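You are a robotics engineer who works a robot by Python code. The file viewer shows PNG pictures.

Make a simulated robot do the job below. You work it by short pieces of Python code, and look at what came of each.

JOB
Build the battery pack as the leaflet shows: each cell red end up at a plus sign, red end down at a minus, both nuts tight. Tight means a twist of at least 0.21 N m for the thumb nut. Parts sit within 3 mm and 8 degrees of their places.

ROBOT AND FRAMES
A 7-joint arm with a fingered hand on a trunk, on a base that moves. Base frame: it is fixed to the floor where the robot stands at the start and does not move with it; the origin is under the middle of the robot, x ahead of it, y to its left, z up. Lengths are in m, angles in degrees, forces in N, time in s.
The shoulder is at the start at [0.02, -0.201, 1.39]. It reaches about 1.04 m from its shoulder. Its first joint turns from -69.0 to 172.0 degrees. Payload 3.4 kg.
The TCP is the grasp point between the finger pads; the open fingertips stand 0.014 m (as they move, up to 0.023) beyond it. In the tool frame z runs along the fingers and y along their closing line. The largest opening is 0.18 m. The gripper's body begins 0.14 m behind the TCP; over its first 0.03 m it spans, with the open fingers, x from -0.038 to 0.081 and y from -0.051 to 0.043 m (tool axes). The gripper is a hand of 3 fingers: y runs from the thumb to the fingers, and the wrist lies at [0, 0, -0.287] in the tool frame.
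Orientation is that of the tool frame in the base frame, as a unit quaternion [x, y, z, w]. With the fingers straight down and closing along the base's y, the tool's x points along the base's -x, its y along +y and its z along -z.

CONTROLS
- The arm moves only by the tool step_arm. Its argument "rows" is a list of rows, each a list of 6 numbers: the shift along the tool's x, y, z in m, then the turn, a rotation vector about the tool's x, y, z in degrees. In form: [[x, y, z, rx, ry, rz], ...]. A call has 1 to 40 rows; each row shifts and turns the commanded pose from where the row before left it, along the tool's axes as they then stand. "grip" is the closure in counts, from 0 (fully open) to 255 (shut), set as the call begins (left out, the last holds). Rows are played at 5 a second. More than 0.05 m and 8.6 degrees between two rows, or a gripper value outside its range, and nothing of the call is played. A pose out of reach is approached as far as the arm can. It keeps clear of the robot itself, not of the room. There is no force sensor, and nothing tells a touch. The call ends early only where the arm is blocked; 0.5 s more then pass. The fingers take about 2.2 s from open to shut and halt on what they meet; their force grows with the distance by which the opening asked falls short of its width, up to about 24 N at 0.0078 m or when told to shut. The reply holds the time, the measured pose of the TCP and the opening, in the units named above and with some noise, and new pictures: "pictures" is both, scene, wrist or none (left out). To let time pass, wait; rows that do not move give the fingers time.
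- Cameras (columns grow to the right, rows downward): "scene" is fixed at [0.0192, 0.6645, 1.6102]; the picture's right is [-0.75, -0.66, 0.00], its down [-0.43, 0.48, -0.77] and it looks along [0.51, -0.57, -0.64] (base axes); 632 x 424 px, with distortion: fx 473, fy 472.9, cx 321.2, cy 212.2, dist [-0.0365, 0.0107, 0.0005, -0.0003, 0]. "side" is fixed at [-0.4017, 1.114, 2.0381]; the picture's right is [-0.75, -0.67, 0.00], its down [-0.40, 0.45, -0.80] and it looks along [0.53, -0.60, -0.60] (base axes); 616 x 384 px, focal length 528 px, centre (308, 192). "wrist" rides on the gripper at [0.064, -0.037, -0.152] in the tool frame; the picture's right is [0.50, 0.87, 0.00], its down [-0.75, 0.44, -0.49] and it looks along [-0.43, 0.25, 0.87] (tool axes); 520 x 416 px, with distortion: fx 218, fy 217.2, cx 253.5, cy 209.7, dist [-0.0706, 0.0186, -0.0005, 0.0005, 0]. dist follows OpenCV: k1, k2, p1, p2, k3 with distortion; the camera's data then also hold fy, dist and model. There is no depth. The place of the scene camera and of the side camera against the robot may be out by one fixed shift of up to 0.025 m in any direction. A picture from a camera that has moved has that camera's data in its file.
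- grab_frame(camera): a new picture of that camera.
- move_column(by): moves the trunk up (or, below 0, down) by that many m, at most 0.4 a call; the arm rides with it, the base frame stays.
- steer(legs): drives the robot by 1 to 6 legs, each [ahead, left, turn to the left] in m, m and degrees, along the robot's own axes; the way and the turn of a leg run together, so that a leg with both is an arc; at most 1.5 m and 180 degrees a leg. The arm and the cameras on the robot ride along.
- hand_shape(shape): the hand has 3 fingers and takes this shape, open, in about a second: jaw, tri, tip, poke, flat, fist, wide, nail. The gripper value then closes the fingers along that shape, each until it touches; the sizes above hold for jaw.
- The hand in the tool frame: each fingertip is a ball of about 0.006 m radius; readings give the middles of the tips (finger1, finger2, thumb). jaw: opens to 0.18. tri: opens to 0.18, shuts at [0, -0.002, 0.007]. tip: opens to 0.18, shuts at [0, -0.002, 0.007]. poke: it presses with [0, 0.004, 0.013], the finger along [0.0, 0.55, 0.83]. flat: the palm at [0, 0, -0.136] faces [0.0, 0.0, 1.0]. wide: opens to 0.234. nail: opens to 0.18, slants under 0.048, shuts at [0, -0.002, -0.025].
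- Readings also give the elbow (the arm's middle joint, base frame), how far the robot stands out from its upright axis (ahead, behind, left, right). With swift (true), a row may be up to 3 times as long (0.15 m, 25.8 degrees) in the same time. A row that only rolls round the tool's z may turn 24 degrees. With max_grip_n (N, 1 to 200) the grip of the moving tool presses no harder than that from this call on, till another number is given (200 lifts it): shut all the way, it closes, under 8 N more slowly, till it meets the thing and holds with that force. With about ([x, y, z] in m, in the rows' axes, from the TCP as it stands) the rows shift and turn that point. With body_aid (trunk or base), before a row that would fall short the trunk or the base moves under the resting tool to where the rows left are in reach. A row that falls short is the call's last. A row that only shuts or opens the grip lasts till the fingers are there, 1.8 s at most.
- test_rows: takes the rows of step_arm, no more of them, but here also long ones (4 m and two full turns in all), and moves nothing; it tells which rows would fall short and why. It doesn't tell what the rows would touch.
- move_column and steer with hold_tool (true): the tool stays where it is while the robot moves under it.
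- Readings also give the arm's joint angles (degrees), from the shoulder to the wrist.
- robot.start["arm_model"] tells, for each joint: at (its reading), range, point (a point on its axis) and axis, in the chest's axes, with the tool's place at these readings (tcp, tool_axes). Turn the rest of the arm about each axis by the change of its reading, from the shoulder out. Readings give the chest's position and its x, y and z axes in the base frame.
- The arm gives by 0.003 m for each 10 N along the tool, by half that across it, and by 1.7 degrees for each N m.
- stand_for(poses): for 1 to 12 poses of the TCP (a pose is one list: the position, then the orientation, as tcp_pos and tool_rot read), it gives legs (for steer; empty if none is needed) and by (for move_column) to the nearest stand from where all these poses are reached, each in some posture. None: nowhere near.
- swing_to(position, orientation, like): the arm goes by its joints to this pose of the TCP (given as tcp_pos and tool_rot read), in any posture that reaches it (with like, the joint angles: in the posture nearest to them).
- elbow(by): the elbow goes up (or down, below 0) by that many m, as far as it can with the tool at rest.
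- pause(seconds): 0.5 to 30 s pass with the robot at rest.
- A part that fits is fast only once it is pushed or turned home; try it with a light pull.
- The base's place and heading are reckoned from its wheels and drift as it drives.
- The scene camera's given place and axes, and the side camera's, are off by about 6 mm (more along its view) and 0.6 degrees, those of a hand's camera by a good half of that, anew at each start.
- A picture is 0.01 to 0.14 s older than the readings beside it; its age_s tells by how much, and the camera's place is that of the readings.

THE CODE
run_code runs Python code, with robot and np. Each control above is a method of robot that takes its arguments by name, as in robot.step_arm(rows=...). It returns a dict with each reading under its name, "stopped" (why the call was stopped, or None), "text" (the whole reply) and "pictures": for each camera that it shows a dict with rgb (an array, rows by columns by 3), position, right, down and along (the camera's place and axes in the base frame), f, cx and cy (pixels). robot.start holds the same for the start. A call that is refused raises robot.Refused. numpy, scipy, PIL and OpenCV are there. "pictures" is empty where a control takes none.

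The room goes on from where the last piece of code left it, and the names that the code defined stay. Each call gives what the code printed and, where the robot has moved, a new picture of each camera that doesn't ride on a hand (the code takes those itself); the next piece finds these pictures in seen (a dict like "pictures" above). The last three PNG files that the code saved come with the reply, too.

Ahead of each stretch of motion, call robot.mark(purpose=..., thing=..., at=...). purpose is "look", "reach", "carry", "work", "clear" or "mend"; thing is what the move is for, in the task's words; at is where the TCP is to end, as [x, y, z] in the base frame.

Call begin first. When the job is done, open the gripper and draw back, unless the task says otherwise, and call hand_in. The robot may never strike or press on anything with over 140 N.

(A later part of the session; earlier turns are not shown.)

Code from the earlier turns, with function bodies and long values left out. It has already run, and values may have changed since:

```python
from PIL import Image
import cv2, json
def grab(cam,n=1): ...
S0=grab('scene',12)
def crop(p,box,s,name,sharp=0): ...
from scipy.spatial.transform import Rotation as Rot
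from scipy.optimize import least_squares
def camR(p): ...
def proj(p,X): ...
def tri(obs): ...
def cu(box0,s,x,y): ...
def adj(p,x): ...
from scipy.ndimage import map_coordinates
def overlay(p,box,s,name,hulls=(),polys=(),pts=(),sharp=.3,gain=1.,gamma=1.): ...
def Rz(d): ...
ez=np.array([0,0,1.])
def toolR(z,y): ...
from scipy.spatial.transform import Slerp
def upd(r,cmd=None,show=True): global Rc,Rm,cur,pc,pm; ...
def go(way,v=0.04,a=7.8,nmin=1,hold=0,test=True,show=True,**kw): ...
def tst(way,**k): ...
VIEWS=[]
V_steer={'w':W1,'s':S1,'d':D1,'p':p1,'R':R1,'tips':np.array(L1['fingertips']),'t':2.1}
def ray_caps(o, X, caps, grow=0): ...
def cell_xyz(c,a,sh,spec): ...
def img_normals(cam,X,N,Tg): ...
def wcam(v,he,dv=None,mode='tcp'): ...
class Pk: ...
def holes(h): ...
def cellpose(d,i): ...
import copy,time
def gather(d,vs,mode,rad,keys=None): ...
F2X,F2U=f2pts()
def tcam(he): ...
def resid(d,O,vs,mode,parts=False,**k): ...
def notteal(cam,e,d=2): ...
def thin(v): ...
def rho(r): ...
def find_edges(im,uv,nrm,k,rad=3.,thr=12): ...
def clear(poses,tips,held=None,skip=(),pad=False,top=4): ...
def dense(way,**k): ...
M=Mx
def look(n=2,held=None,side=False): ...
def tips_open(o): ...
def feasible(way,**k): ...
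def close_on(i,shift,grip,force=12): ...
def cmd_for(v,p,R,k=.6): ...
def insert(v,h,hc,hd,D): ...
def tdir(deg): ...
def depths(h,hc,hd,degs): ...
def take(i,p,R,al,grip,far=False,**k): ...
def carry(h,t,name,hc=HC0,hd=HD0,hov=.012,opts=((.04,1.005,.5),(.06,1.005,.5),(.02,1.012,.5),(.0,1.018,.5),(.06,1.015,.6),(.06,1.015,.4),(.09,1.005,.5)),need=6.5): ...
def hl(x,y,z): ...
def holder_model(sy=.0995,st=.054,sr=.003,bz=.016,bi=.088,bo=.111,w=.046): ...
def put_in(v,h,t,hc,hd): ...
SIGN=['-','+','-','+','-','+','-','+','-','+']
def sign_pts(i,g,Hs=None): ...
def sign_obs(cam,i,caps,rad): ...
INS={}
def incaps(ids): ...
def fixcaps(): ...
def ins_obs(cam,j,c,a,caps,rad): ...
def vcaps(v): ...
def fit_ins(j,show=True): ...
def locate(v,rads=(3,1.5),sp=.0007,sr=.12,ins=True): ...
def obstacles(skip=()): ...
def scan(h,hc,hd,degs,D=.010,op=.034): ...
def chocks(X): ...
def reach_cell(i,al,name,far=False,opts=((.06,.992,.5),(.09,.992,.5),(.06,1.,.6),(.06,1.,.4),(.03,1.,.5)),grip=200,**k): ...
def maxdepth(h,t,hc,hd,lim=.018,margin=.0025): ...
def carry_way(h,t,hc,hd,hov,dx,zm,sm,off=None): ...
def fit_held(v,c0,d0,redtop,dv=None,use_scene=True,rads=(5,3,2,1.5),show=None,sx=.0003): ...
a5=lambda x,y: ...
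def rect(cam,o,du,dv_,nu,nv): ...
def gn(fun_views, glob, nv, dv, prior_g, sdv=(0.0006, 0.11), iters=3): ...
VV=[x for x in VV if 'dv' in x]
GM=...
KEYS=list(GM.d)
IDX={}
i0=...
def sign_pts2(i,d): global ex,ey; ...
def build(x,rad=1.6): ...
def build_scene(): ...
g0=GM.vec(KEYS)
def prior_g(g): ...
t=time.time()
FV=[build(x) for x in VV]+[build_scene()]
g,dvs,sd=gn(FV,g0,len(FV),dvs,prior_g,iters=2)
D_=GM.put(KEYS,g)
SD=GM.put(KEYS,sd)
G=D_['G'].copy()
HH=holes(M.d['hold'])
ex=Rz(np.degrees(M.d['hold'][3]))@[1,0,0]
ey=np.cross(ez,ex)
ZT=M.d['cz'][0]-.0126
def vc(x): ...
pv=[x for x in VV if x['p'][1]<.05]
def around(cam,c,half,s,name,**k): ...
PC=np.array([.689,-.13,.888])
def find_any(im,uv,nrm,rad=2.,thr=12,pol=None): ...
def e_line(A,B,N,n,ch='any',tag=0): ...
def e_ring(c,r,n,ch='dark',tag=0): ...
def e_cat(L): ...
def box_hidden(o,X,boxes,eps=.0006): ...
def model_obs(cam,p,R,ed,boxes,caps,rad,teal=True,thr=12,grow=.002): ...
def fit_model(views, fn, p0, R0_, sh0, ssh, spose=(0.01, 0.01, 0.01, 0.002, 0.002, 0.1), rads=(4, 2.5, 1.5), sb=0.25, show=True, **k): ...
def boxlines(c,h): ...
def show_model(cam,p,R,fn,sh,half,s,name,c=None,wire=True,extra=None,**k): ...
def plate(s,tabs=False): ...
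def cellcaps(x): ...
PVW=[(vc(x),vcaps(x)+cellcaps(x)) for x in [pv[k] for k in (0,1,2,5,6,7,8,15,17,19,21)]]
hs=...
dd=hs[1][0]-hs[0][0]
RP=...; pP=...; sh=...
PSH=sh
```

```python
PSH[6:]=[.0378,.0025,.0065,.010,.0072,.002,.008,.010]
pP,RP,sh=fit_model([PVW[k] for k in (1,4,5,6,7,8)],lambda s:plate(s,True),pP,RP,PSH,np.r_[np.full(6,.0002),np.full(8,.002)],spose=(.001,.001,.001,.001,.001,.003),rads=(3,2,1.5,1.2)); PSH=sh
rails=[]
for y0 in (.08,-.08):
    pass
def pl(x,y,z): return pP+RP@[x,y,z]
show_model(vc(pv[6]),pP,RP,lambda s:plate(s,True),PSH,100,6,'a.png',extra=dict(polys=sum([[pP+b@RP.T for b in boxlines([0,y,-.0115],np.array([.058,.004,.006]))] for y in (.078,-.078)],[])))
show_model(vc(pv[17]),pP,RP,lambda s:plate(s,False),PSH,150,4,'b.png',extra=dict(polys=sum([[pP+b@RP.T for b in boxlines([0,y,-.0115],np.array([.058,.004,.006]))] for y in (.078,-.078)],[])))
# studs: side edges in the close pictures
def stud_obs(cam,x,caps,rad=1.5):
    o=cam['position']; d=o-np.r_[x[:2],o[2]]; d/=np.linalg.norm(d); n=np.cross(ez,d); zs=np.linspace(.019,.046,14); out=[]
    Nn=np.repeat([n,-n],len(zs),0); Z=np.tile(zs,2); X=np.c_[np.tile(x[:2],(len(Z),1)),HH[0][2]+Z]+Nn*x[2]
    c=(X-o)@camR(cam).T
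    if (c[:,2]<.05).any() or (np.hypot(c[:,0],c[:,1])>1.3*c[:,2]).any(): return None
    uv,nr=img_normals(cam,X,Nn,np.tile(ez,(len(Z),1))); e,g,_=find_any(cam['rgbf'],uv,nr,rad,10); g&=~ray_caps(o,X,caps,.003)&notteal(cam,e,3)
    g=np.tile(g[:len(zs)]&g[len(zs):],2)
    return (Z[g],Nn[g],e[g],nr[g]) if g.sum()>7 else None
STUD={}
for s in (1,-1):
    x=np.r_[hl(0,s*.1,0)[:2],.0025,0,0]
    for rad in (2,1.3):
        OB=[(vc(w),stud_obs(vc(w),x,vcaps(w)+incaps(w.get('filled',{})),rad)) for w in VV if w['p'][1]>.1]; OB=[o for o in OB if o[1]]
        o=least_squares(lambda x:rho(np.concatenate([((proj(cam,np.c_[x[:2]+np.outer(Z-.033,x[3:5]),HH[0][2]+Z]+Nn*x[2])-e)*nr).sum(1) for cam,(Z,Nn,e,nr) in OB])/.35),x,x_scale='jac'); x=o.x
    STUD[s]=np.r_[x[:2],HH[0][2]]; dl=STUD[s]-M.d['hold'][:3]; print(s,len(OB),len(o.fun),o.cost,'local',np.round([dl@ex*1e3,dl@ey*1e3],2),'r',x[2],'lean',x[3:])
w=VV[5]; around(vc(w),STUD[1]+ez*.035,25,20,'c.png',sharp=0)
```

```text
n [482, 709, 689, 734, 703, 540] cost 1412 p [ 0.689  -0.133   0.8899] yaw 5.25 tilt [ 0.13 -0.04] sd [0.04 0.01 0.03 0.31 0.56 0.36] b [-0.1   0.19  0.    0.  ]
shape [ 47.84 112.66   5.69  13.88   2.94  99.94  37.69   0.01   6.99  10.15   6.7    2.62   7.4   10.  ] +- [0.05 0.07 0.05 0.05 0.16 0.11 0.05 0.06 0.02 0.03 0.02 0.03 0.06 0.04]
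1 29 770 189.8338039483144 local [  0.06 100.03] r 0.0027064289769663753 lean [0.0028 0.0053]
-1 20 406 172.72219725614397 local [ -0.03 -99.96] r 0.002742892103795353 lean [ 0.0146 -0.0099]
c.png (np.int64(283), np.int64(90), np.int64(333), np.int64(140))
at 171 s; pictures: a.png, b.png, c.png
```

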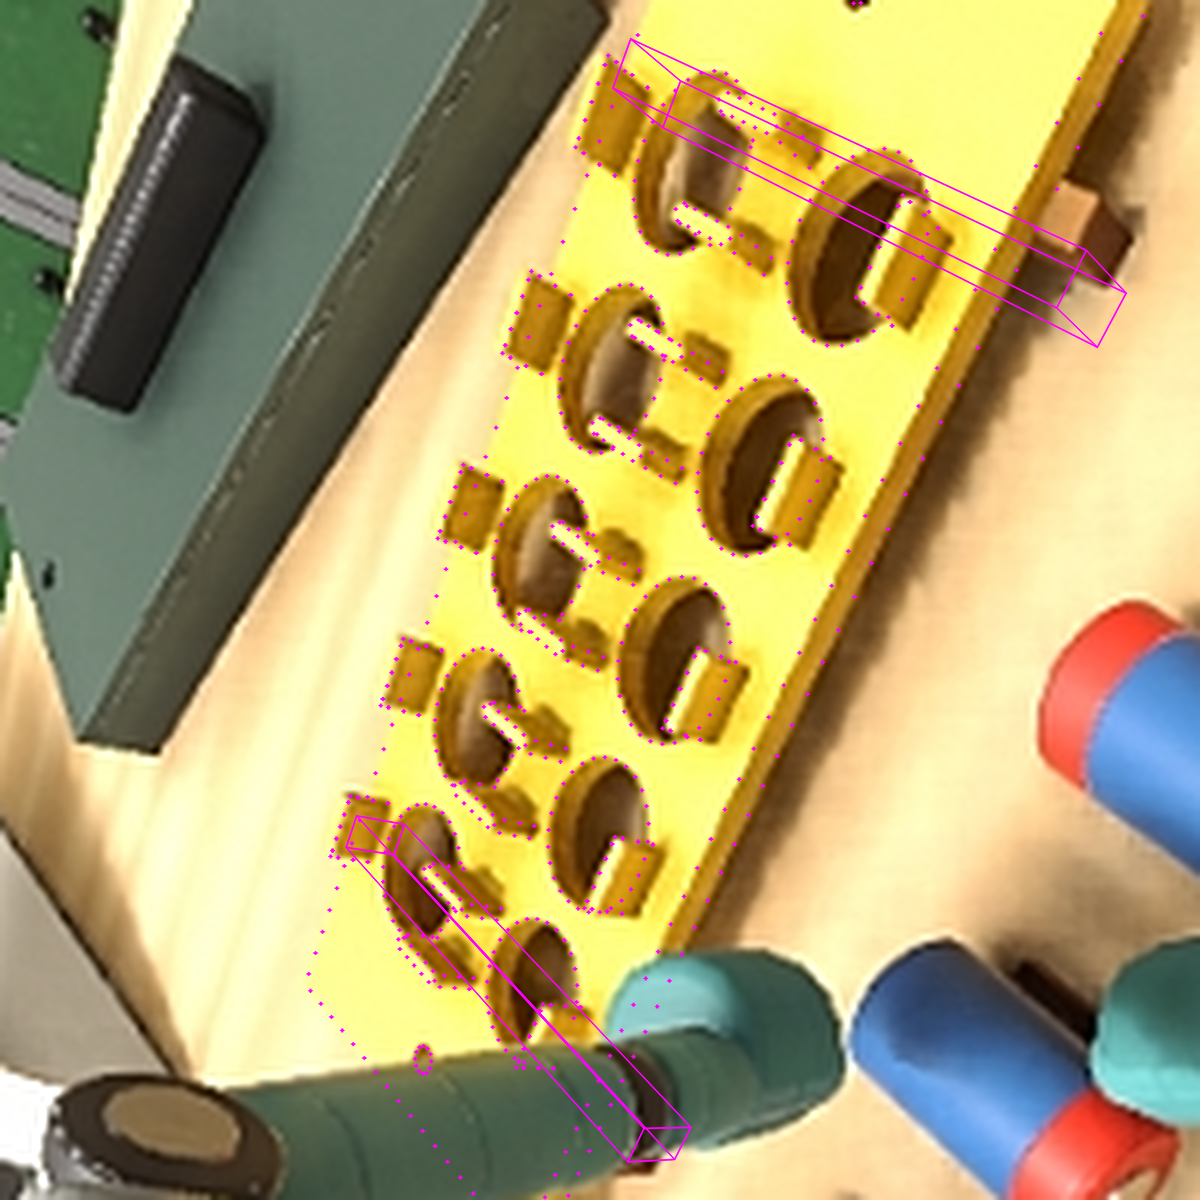

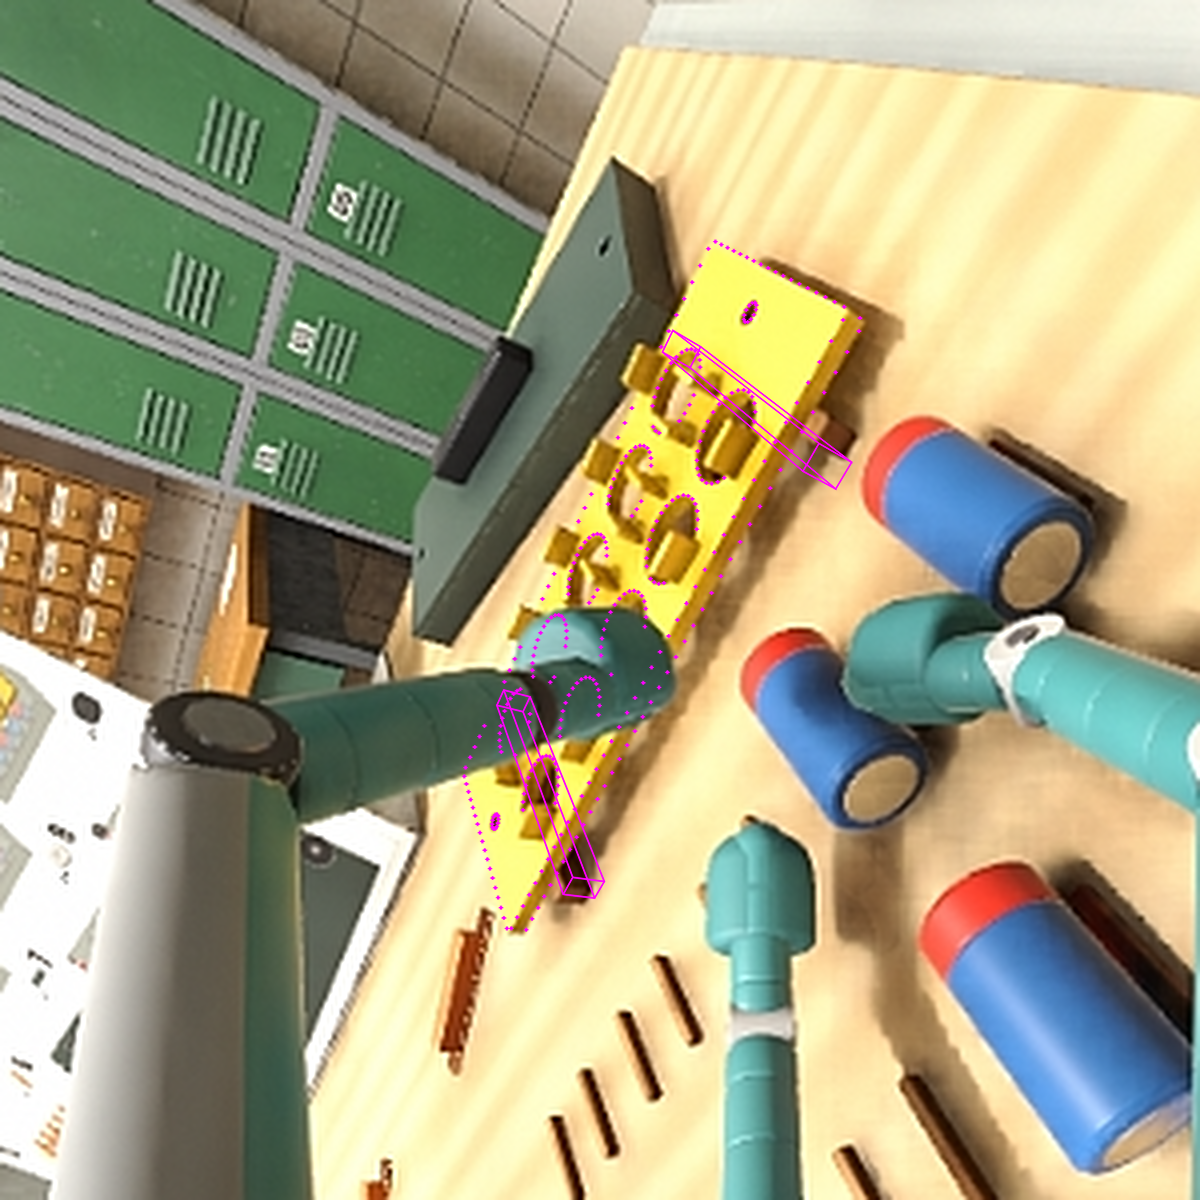

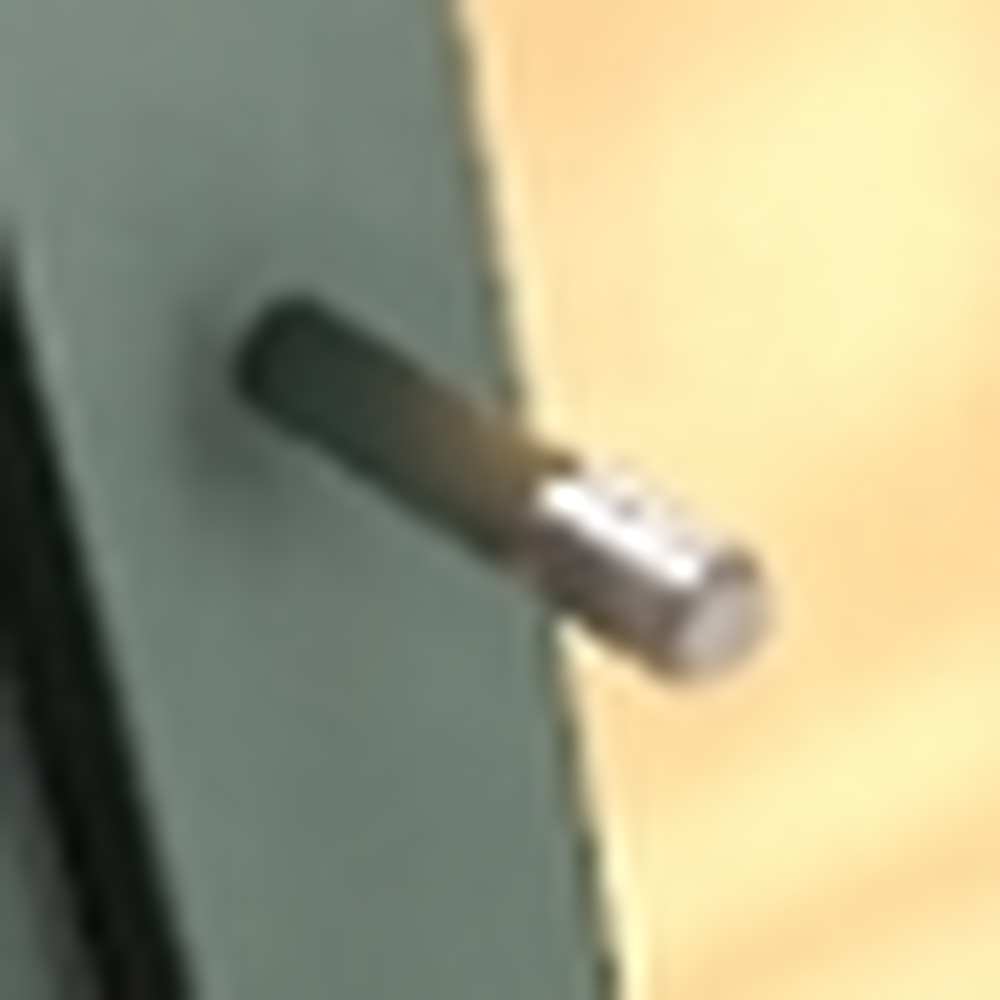

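```python
PSH[6:8]=[.037,.002]
def Rdown(t): return toolR(-ez,-t)      # fingers down, thumb towards t
def clear_t(way,o0,o1,lag=.35,**k):
    D=dense(way); out={}
    for j,(p,R) in enumerate(D):
        t=(j+1)/15+lag; o=o0+np.clip(o1-o0,-.085*t,.085*t)
        for kk,dd,_ in clear([(p,R)],tips_open(o),**k):
            if kk not in out or dd<out[kk][0]: out[kk]=(float(dd),j)
    for kk,dd,_ in clear([(pc,Rc)],tips_open(o0+np.clip(o1-o0,-.085*lag,.085*lag)),**k):
        if kk not in out or dd<out[kk][0]: out[kk]=(float(dd),-1)
    return sorted(out.items(),key=lambda kv:kv[1][0])[:4]
px_=RP[:,0].copy(); px_[2]=0; px_/=np.linalg.norm(px_)
Rg=Rdown(px_); pg=pP-px_*.018+ez*(.007-.0032)
mid=Slerp([0,1],Rot.from_matrix([Rc,Rg]))
way=[(pc+ez*.045,mid(.1).as_matrix()),((pc+pg)/2*[1,1,0]+ez*1.01,mid(.6).as_matrix()),(pg+ez*.07,Rg),(pg+ez*.035,Rg,.02)]
print(feasible(way+[(pg,Rg,.01)]),clear_t(way,.035,.147),clear([(pc,Rc)],tips_open(.035)))
```

```text
(True, 'every row is in reach') [('in3', (11.7, -1)), ('plate', (16.7, 41)), ('in8', (18.3, -1)), ('in9', (18.7, -1))] [('in3', np.float64(7.5), 0), ('in4', np.float64(9.2), 0), ('in9', np.float64(19.3), 0), ('in8', np.float64(22.5), 0)]
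at 171 s; pictures: scene, side
```

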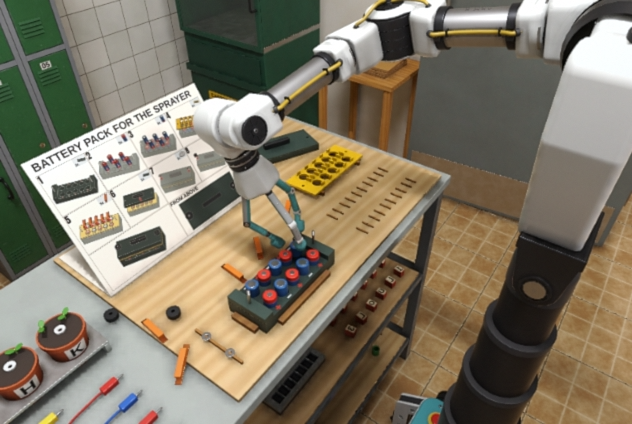

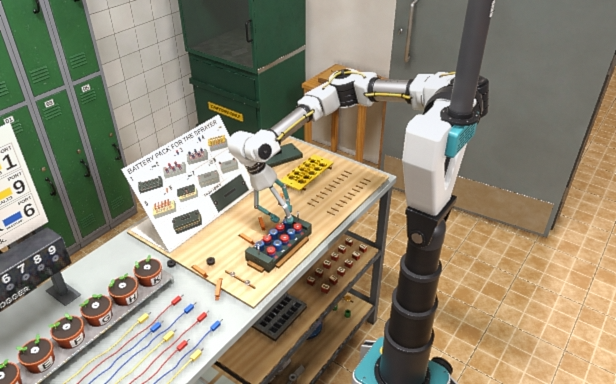

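```python
s_=grab('scene',4); d_=grab('side',4)
crop(s_['rgbf'],(0,0,632,424),2,'a.png',.3); crop(d_['rgbf'],(0,0,616,384),2,'b.png',.3)
print(s_['position'],d_['position'])
```

```text
[0.0192 0.6644 1.6102] [-0.4017  1.114   2.0381]
at 171 s; pictures: a.png, b.png
```

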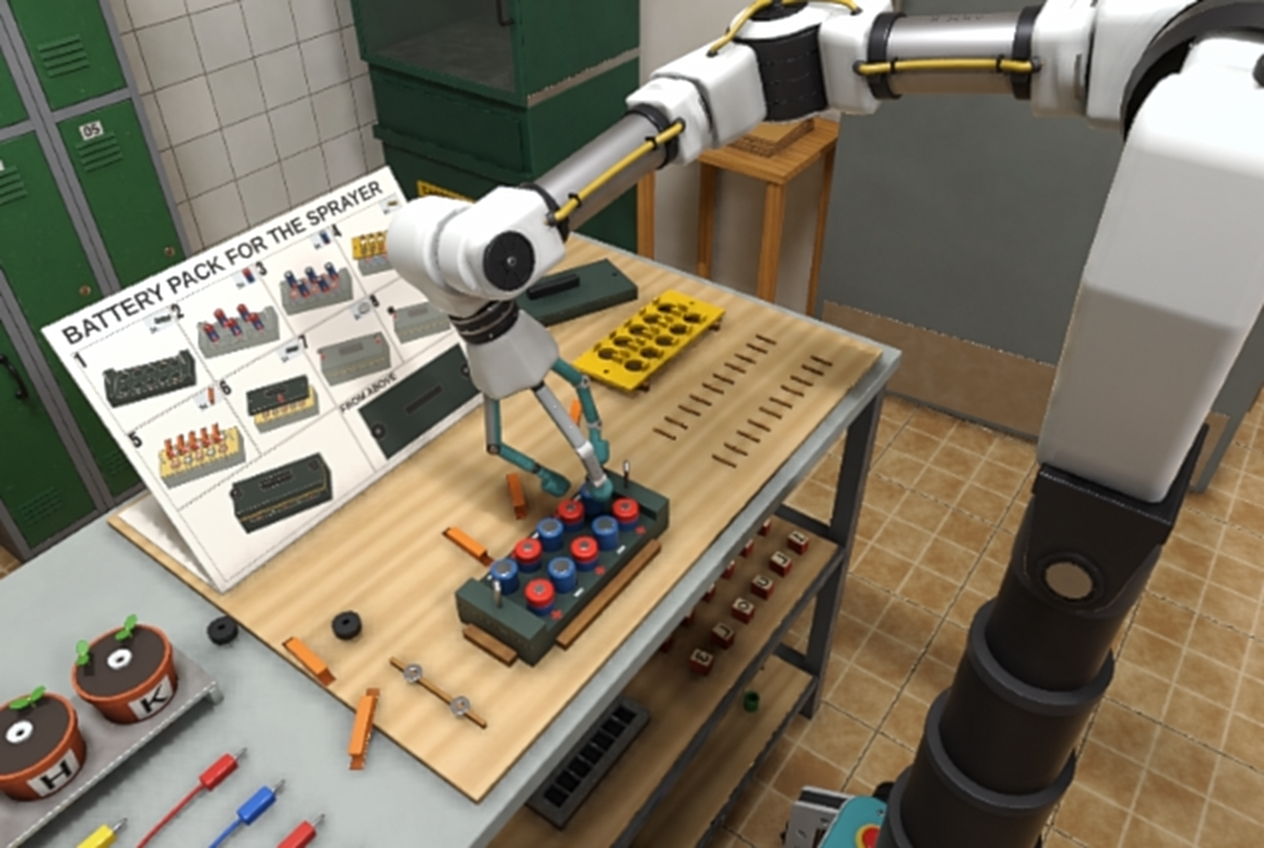

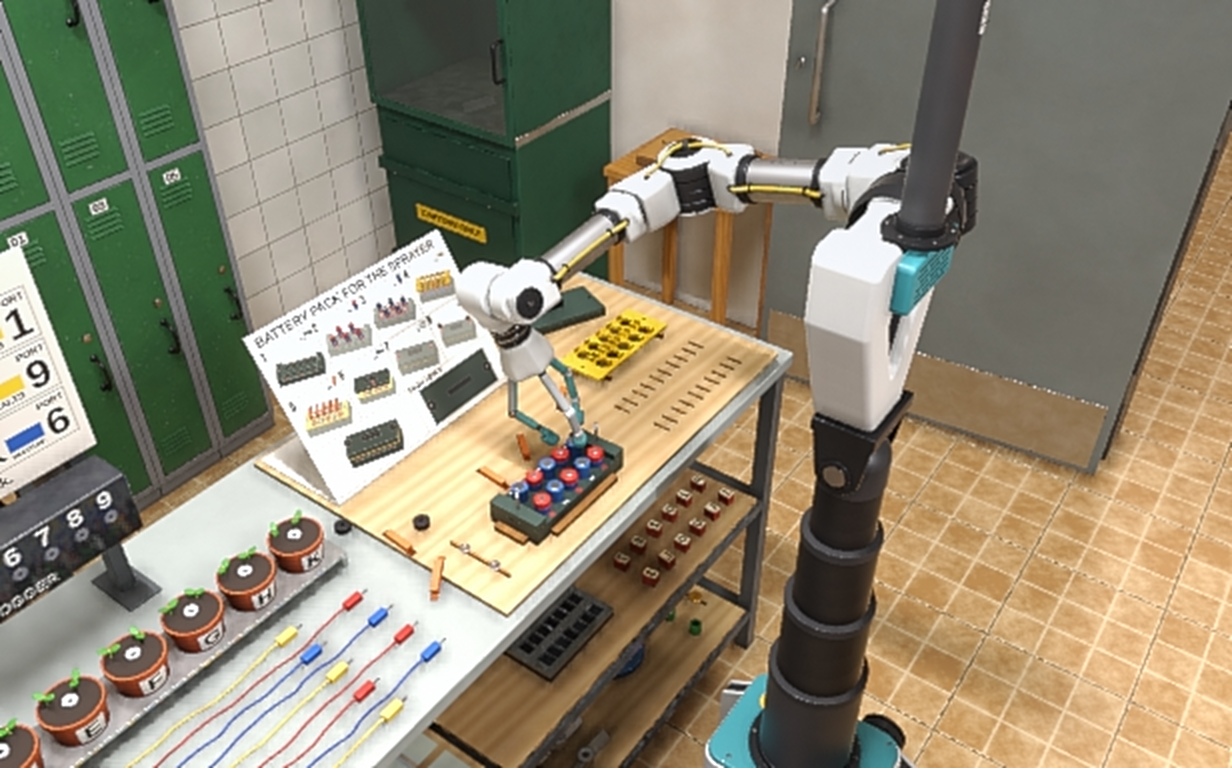

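```python
robot.mark(purpose='reach',thing='yellow plate',at=[float(x) for x in pg])
r=go(way,grip=47)
print(r['fingertips'])
v=look(3); vP=v
cam=wcam(v,M.d['he'],np.zeros(6))
show_model(cam,pP,RP,plate,PSH,200,3,'a.png',extra=dict(pts=[v['tips']]))
show_model(adj(v['s'],M.d['sc']),pP,RP,plate,PSH,70,7,'b.png',extra=dict(pts=[v['tips']]))
```

```text
t 174.1 stop None tcp [ 0.673  -0.135   0.9335] err mm [ 1.9 -0.3  4.8] deg [-0.14 -0.49  0.1 ] open 0.1472 q [80.4, 48.2, -101.8, 100.4, 78.9, -72.6, -124.7]
[[0.0688, 0.0395, 0.0065], [-0.0692, 0.0389, 0.0081], [-0.0004, -0.0796, 0.0061]]
at 174 s; pictures: scene, side, a.png, b.png
```

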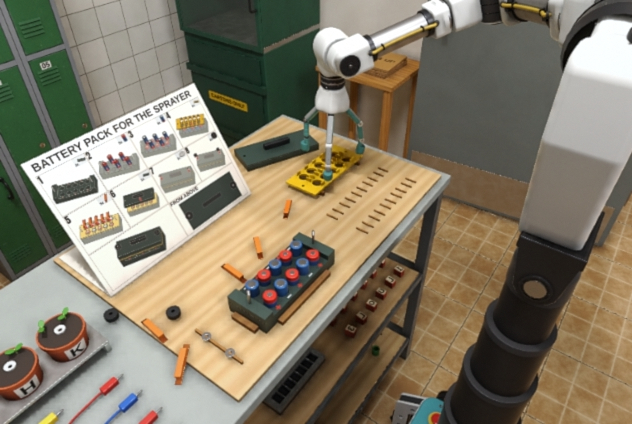

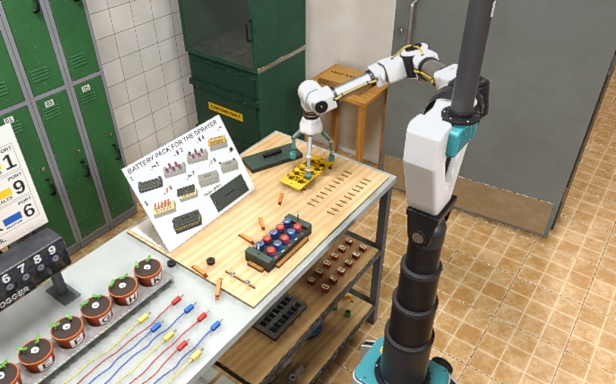

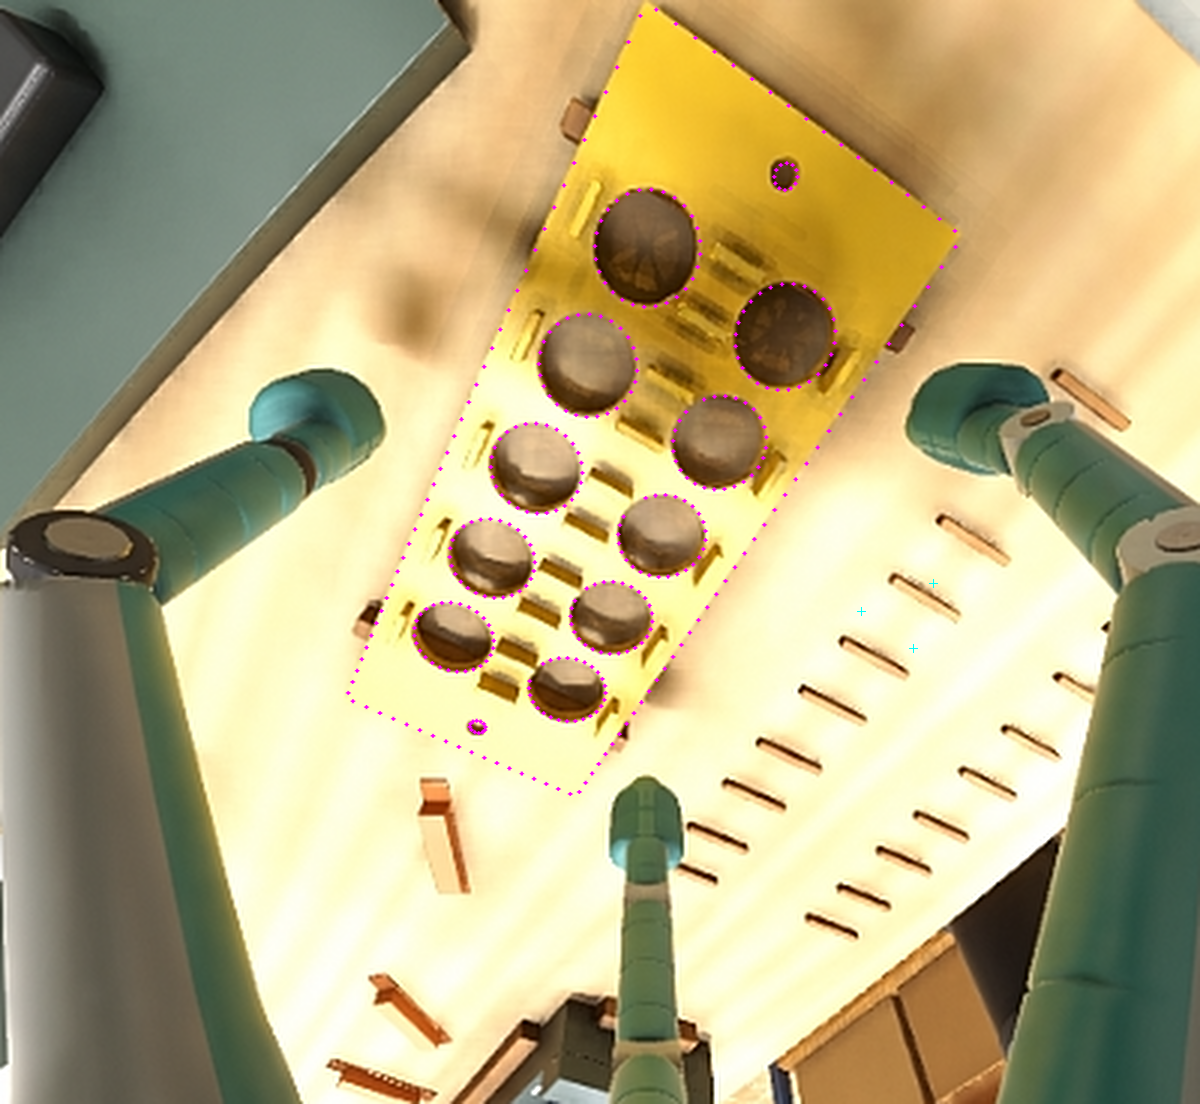

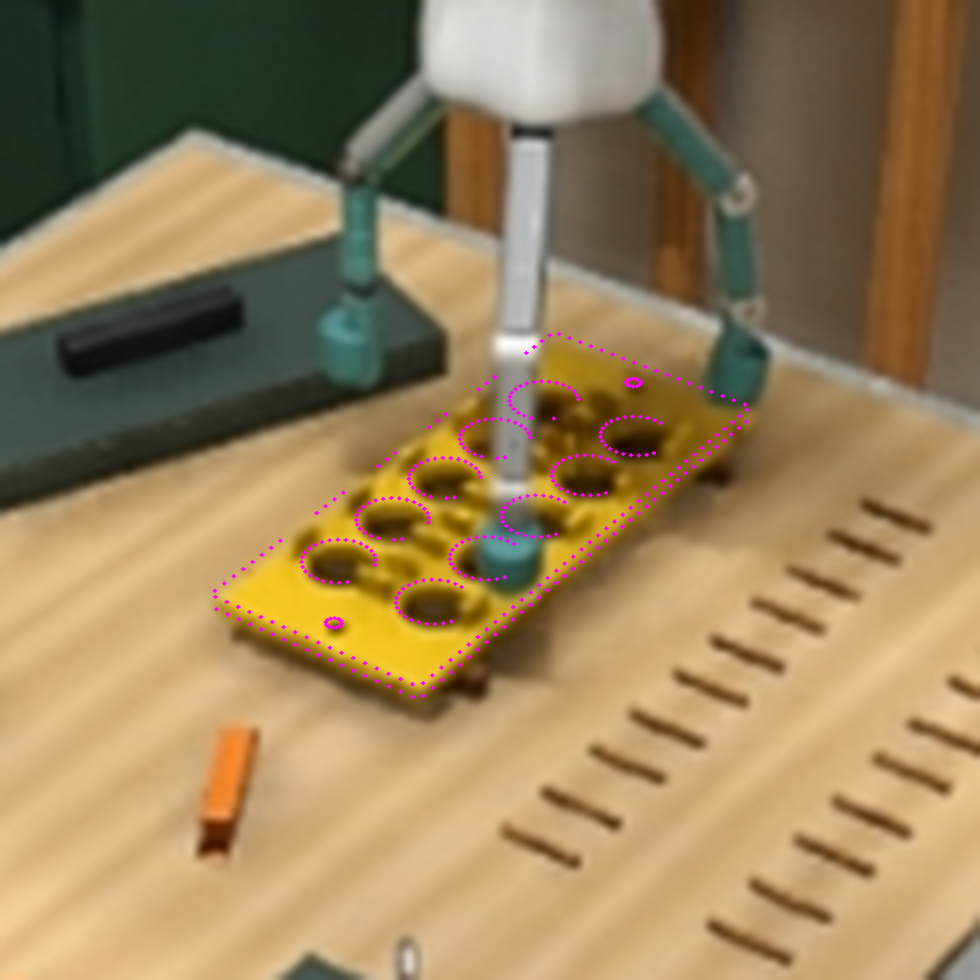

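```python
print(r['text'])
v2=look(4)
for vv in (v,v2):
    cam=wcam(vv,M.d['he'],np.zeros(6))
    p_,R_,s_=fit_model([(cam,vcaps(vv))],plate,pP,RP,PSH,np.r_[5e-4,5e-4,1e-5,1e-5,1e-3,5e-4,np.full(8,1e-5)],spose=(.01,.01,.01,.01,.01,.1))
crop(v2['w']['rgbf'],(160,0,400,280),5,'a.png',.3)
```

```text
time: 174.1
tcp_pos: [0.673, -0.135, 0.9335]
tool_rot: [0.739, -0.673, 0.004, -0.002]
opening: 0.1472
shape: jaw
fingertips: [[0.0688, 0.0395, 0.0065], [-0.0692, 0.0389, 0.0081], [-0.0004, -0.0796, 0.0061]]
joint angles: [80.4, 48.2, -101.8, 100.4, 78.9, -72.6, -124.7]
elbow: [0.4128, -0.3754, 1.334]
joints allow a turn about the tool's z of: [300.0, -40.0]
trunk travel left (down, up): [-0.496, 0.047]
robot x, y, heading: [0.0743, 0.0595, 6.0]
stands out: [0.668, 0.281, 0.269, 0.551]
chest position: [0.0768, 0.0545, 1.3872]
chest axes: [[0.9945, 0.1046, -0.0045], [-0.1045, 0.9945, 0.0046], [0.005, -0.0041, 1.0]]
n [372] cost 41 p [ 0.6896 -0.1331  0.8906] yaw 5.34 tilt [ 0.26 -0.28] sd [0.03 0.04 0.13 1.51 2.68 0.41] b [-0.16 -0.18  0.    0.  ]
shape [ 47.57 112.72   5.69  13.88   3.63 100.01  37.     2.     6.99  10.15   6.7    2.62   7.4   10.  ] +- [0.05 0.1  0.01 0.01 0.17 0.12 0.01 0.01 0.01 0.01 0.01 0.01 0.01 0.01]
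n [372] cost 41 p [ 0.6896 -0.1331  0.8905] yaw 5.33 tilt [ 0.22 -0.28] sd [0.03 0.04 0.13 1.51 2.68 0.41] b [-0.12 -0.15  0.    0.  ]
shape [ 47.54 112.73   5.69  13.88   3.62 100.02  37.     2.     6.99  10.15   6.7    2.62   7.4   10.  ] +- [0.05 0.1  0.01 0.01 0.17 0.12 0.01 0.01 0.01 0.01 0.01 0.01 0.01 0.01]
at 174 s; pictures: a.png
```

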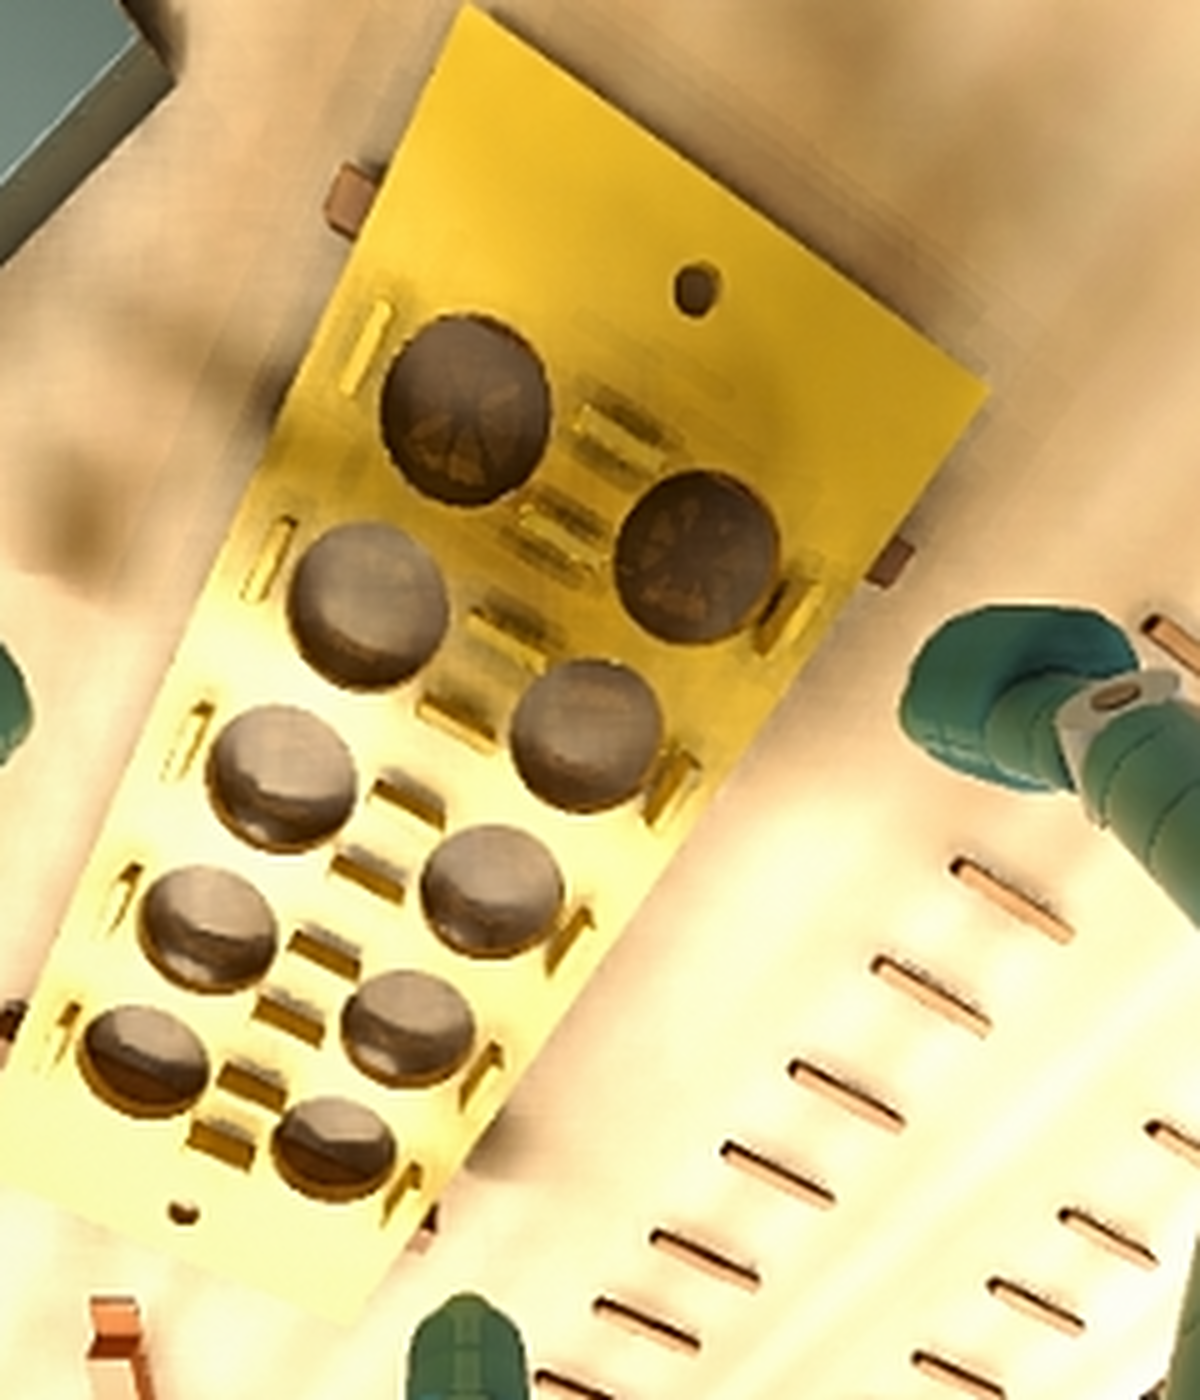

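```python
PSH=PSH.copy(); PSH[[0,1,4,5]]=[.0476,.1127,.0033,.1]
# true tool pose from the plate (level, on its rails)
def resync(p,R):
    global pc,Rc
    pc,Rc=np.array(p),np.array(R)
RP=Rz(5.33); pP=np.array([.6893,-.1331,.8902])
Rl=v2['R'].T@R_; pl=v2['R'].T@(p_-v2['p'])     # plate in tool frame
Rt=RP@Rl.T; pt=pP-Rt@pl
print(pt,np.degrees(Rot.from_matrix(Rt@Rc.T).as_rotvec()),(pt-pc)*1e3)
px_=RP[:,0]; Rg=Rdown(px_); pg=pP-px_*.018+ez*(.007-.0031)
# take 70% of the turn error, all of the shift
Rs_=Rot.from_rotvec(.7*Rot.from_matrix(Rt@Rc.T).as_rotvec()).as_matrix()@Rc
resync(pt,Rs_)
r=go([(pg,Rg)],v=.014)
print(r['fingertips'])
v=look(3)
cam=wcam(v,M.d['he'],np.zeros(6))
p_,R_,s_=fit_model([(cam,vcaps(v))],plate,pP,RP,PSH,np.full(14,1e-5),spose=(.01,.01,.01,.01,.01,.1))
Rl=v['R'].T@R_; pl=v['R'].T@(p_-v['p'])
print('tips in plate frame',np.round((np.array([t for t in tips_open(r['opening'])])-pl)@Rl*1e3,1))
show_model(cam,p_,R_,plate,PSH,200,3,'a.png')
```

```text
[ 0.6726 -0.1347  0.9331] [-0.417  -0.7172  0.0961] [ 1.4734 -0.0732  4.4491]
t 175.3 stop None tcp [ 0.6714 -0.1348  0.8923] err mm [ 0.  -0.  -1.8] deg [ 0.25 -0.07  0.02] open 0.1472 q [76.6, 46.8, -102.4, 97.1, 77.2, -69.2, -125.7]
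[[0.0688, 0.0395, 0.0065], [-0.0692, 0.0389, 0.0081], [-0.0004, -0.0796, 0.0061]]
n [353] cost 70 p [ 0.6899 -0.1325  0.89  ] yaw 5.36 tilt [ 0.01 -0.16] sd [0.02 0.03 0.05 0.88 1.99 0.37] b [-0.11  0.28  0.    0.  ]
tips in plate frame [[-58.6 -69.7  -4.8]
 [-58.5  68.7  -4.7]
 [ 61.3  -0.6  -4.6]]
at 175 s; pictures: scene, side, a.png
```

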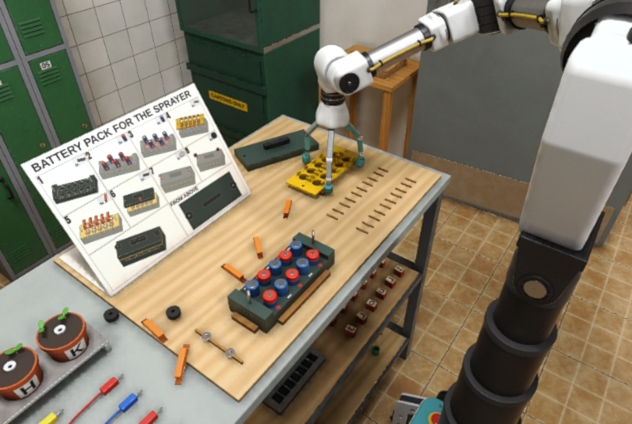

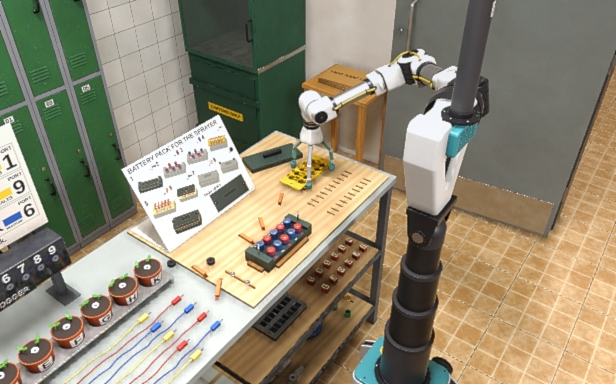

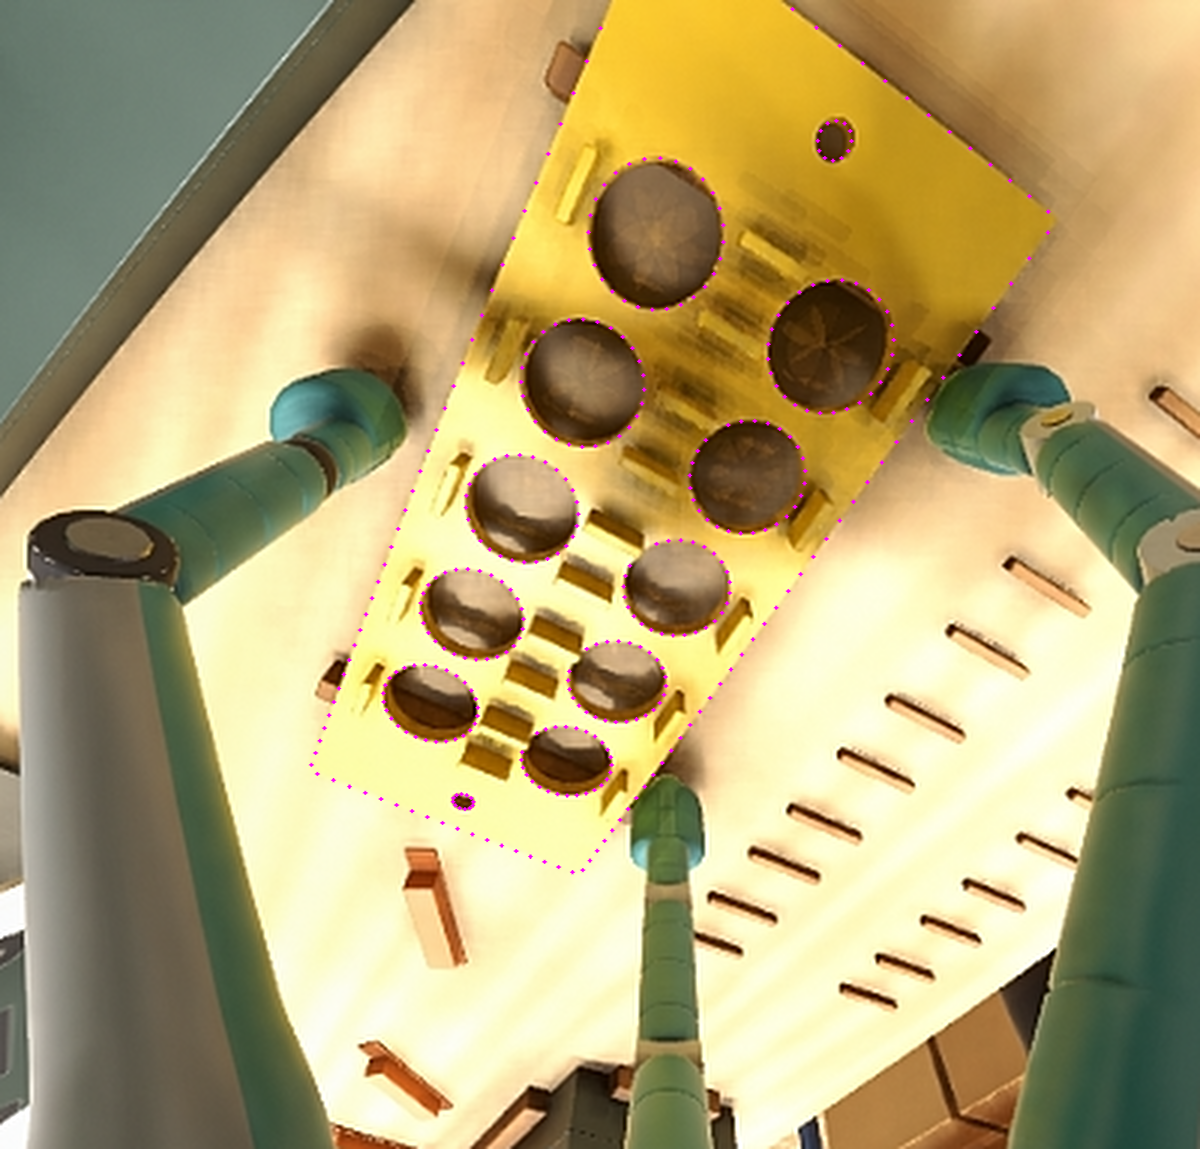

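```python
close_on(None,ez*.0012+px_*.0004,83,15)
def plate_in_hand(v,p0=None,R0=None,fn=plate,sh=None,show=True,caps=None,**k):
    cam=wcam(v,M.d['he'],np.zeros(6)); sh=PSH if sh is None else sh
    p_,R_,s_=fit_model([(cam,vcaps(v) if caps is None else caps)],fn,p0,R0,sh,np.full(len(sh),1e-5),spose=(.01,.01,.01,.03,.03,.1),show=show,**k)
    return v['R'].T@(p_-v['p']),v['R'].T@R_
v=look(3)
pl,Rl=plate_in_hand(v,v['p']+v['R']@pl,v['R']@Rl)
print('tips in plate frame',np.round((np.array(cur['fingertips'])-pl)@Rl*1e3,1))
show_model(wcam(v,M.d['he'],np.zeros(6)),v['p']+v['R']@pl,v['R']@Rl,plate,PSH,200,3,'a.png')
```

```text
t 176.4 stop None tcp [ 0.6701 -0.1355  0.8939] err mm [-1.7 -0.8 -1.4] deg [0.32 0.02 0.02] open 0.1139 q [76.7, 46.8, -102.3, 97.3, 77.2, -69.4, -125.5]
tips [[0.0444, 0.0334, 0.008], [-0.0468, 0.0327, 0.0079], [-0.0005, -0.0688, 0.0074]]
n [336] cost 77 p [ 0.6882 -0.1348  0.8902] yaw 5.88 tilt [-0.02 -0.24] sd [0.03 0.03 0.06 0.9  2.12 0.39] b [-0.13  0.26  0.    0.  ]
tips in plate frame [[-51.9 -42.9  -4.3]
 [-50.4  48.2  -4.1]
 [ 50.7   1.   -3.7]]
at 176 s; pictures: scene, side, a.png
```

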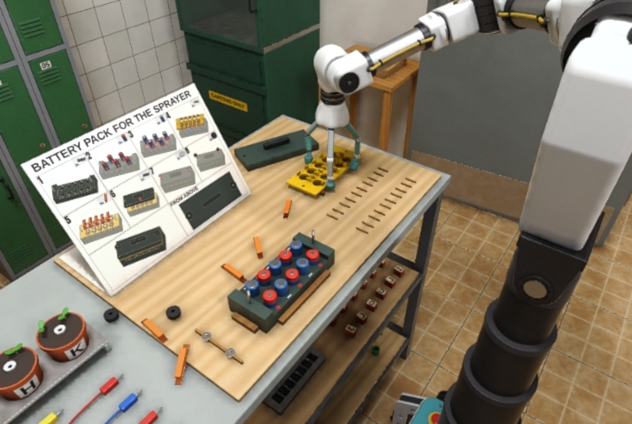

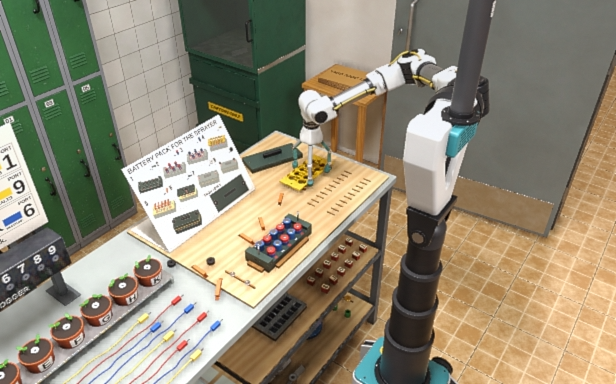

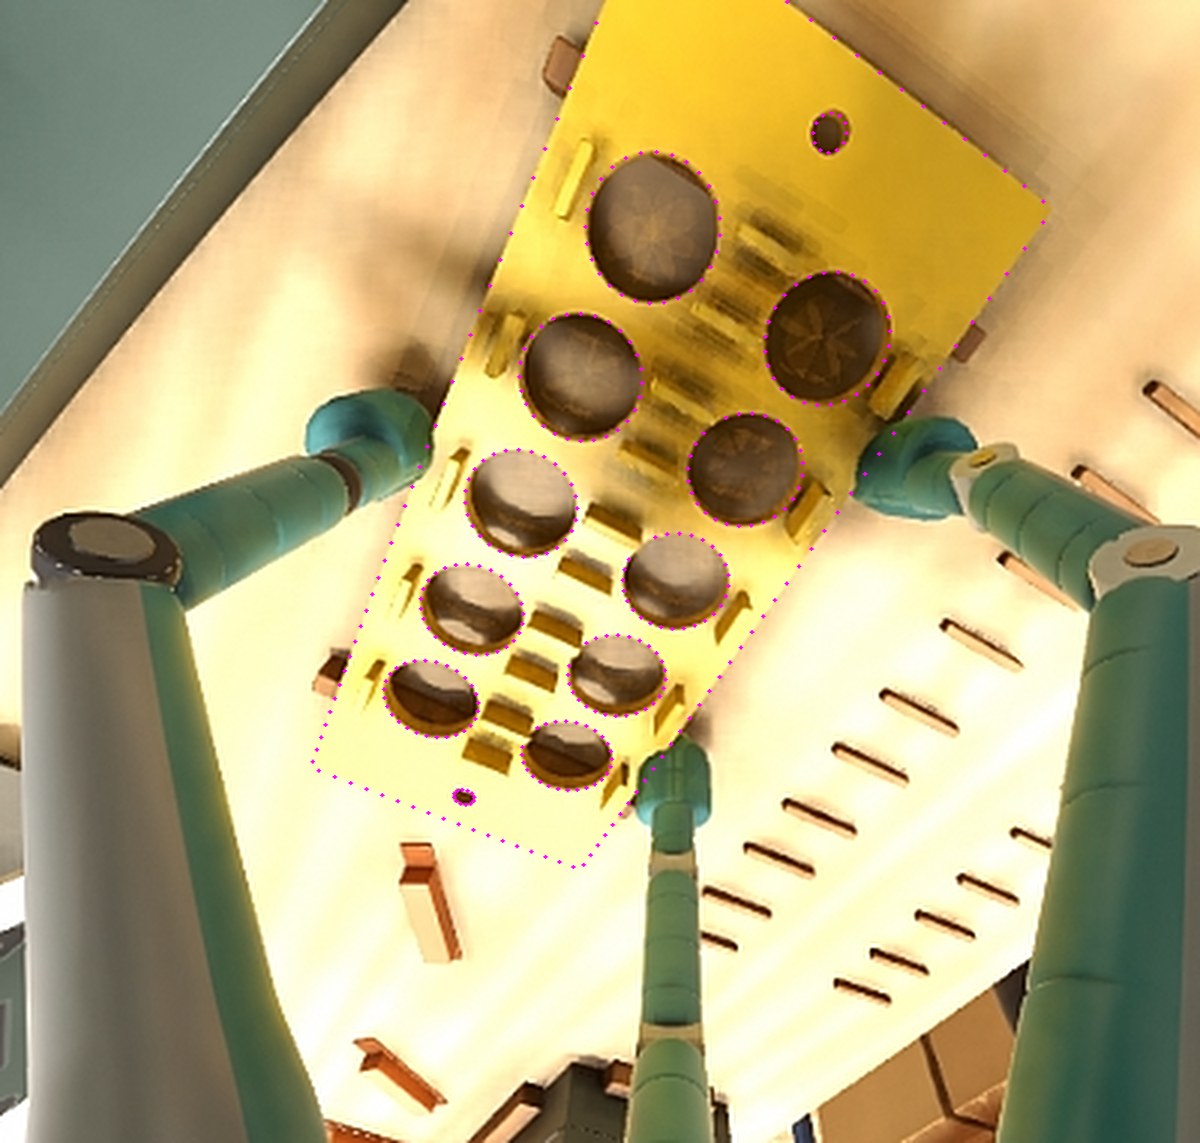

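```python
hc=M.d['hold'][:3].copy(); RH=Rz(np.degrees(M.d['hold'][3]))
def tool_for(P,Rp,pl,Rl):
    R=Rp@Rl.T; return P-R@pl,R
pA,RA=tool_for(hc+ez*(.0505+.0057+.008),RH,pl,Rl)
pF,RF=tool_for(hc+ez*(.014+.0057),RH,pl,Rl)
print(pA,pF)
d=pA-pc; d[2]=0
way=[(pc+ez*.02,Rc,.012),(pc+ez*.075+d*.15,Rc),(pA+ez*.025-d*.2,RA),(pA+ez*.012,RA,.025),(pA,RA,.012)]
t=tst(way,v=.035)
robot.mark(purpose='carry',thing='yellow plate',at=[float(x) for x in pF])
r=go(way,v=.035,hold=1)
print(r['fingertips'])
v=look(4,side=True)
pl2,Rl2=plate_in_hand(v,v['p']+v['R']@pl,v['R']@Rl)
print('moved in hand',np.round((pl2-pl)*1e3,1),np.round(np.degrees(Rot.from_matrix(Rl2@Rl.T).as_rotvec()),2))
hu,po=holder_model(sy=.1,st=.0505,sr=.0025,bz=.014,bi=.088,bo=.112,w=.048)
show_model(wcam(v,M.d['he'],np.zeros(6)),v['p']+v['R']@pl2,v['R']@Rl2,plate,PSH,200,3,'a.png',extra=dict(hulls=hu))
show_model(adj(v['s'],M.d['sc']),v['p']+v['R']@pl2,v['R']@Rl2,plate,PSH,80,7,'b.png',extra=dict(hulls=hu))
```

```text
[0.4711 0.2293 0.97  ] [0.4711 0.2293 0.9255]
17 every row is in reach
t 180.8 stop None tcp [0.4703 0.2294 0.9698] err mm [-0.8  0.1 -0.2] deg [ 0.39  0.15 -0.02] open 0.123 q [79.1, 10.2, -100.5, 111.3, 75.2, -82.1, -75.7]
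[[0.0527, 0.0319, 0.008], [-0.0561, 0.0333, 0.0081], [-0.0004, -0.0708, 0.0067]]
n [324] cost 70 p [0.4894 0.2303 0.9649] yaw 4.98 tilt [-0.63 -0.58] sd [0.03 0.03 0.06 0.9  2.12 0.41] b [-0.08  0.39  0.    0.  ]
moved in hand [-0.2 -1.   1.1] [ 0.78 -0.12  0.33]
at 181 s; pictures: scene, side, a.png, b.png
```

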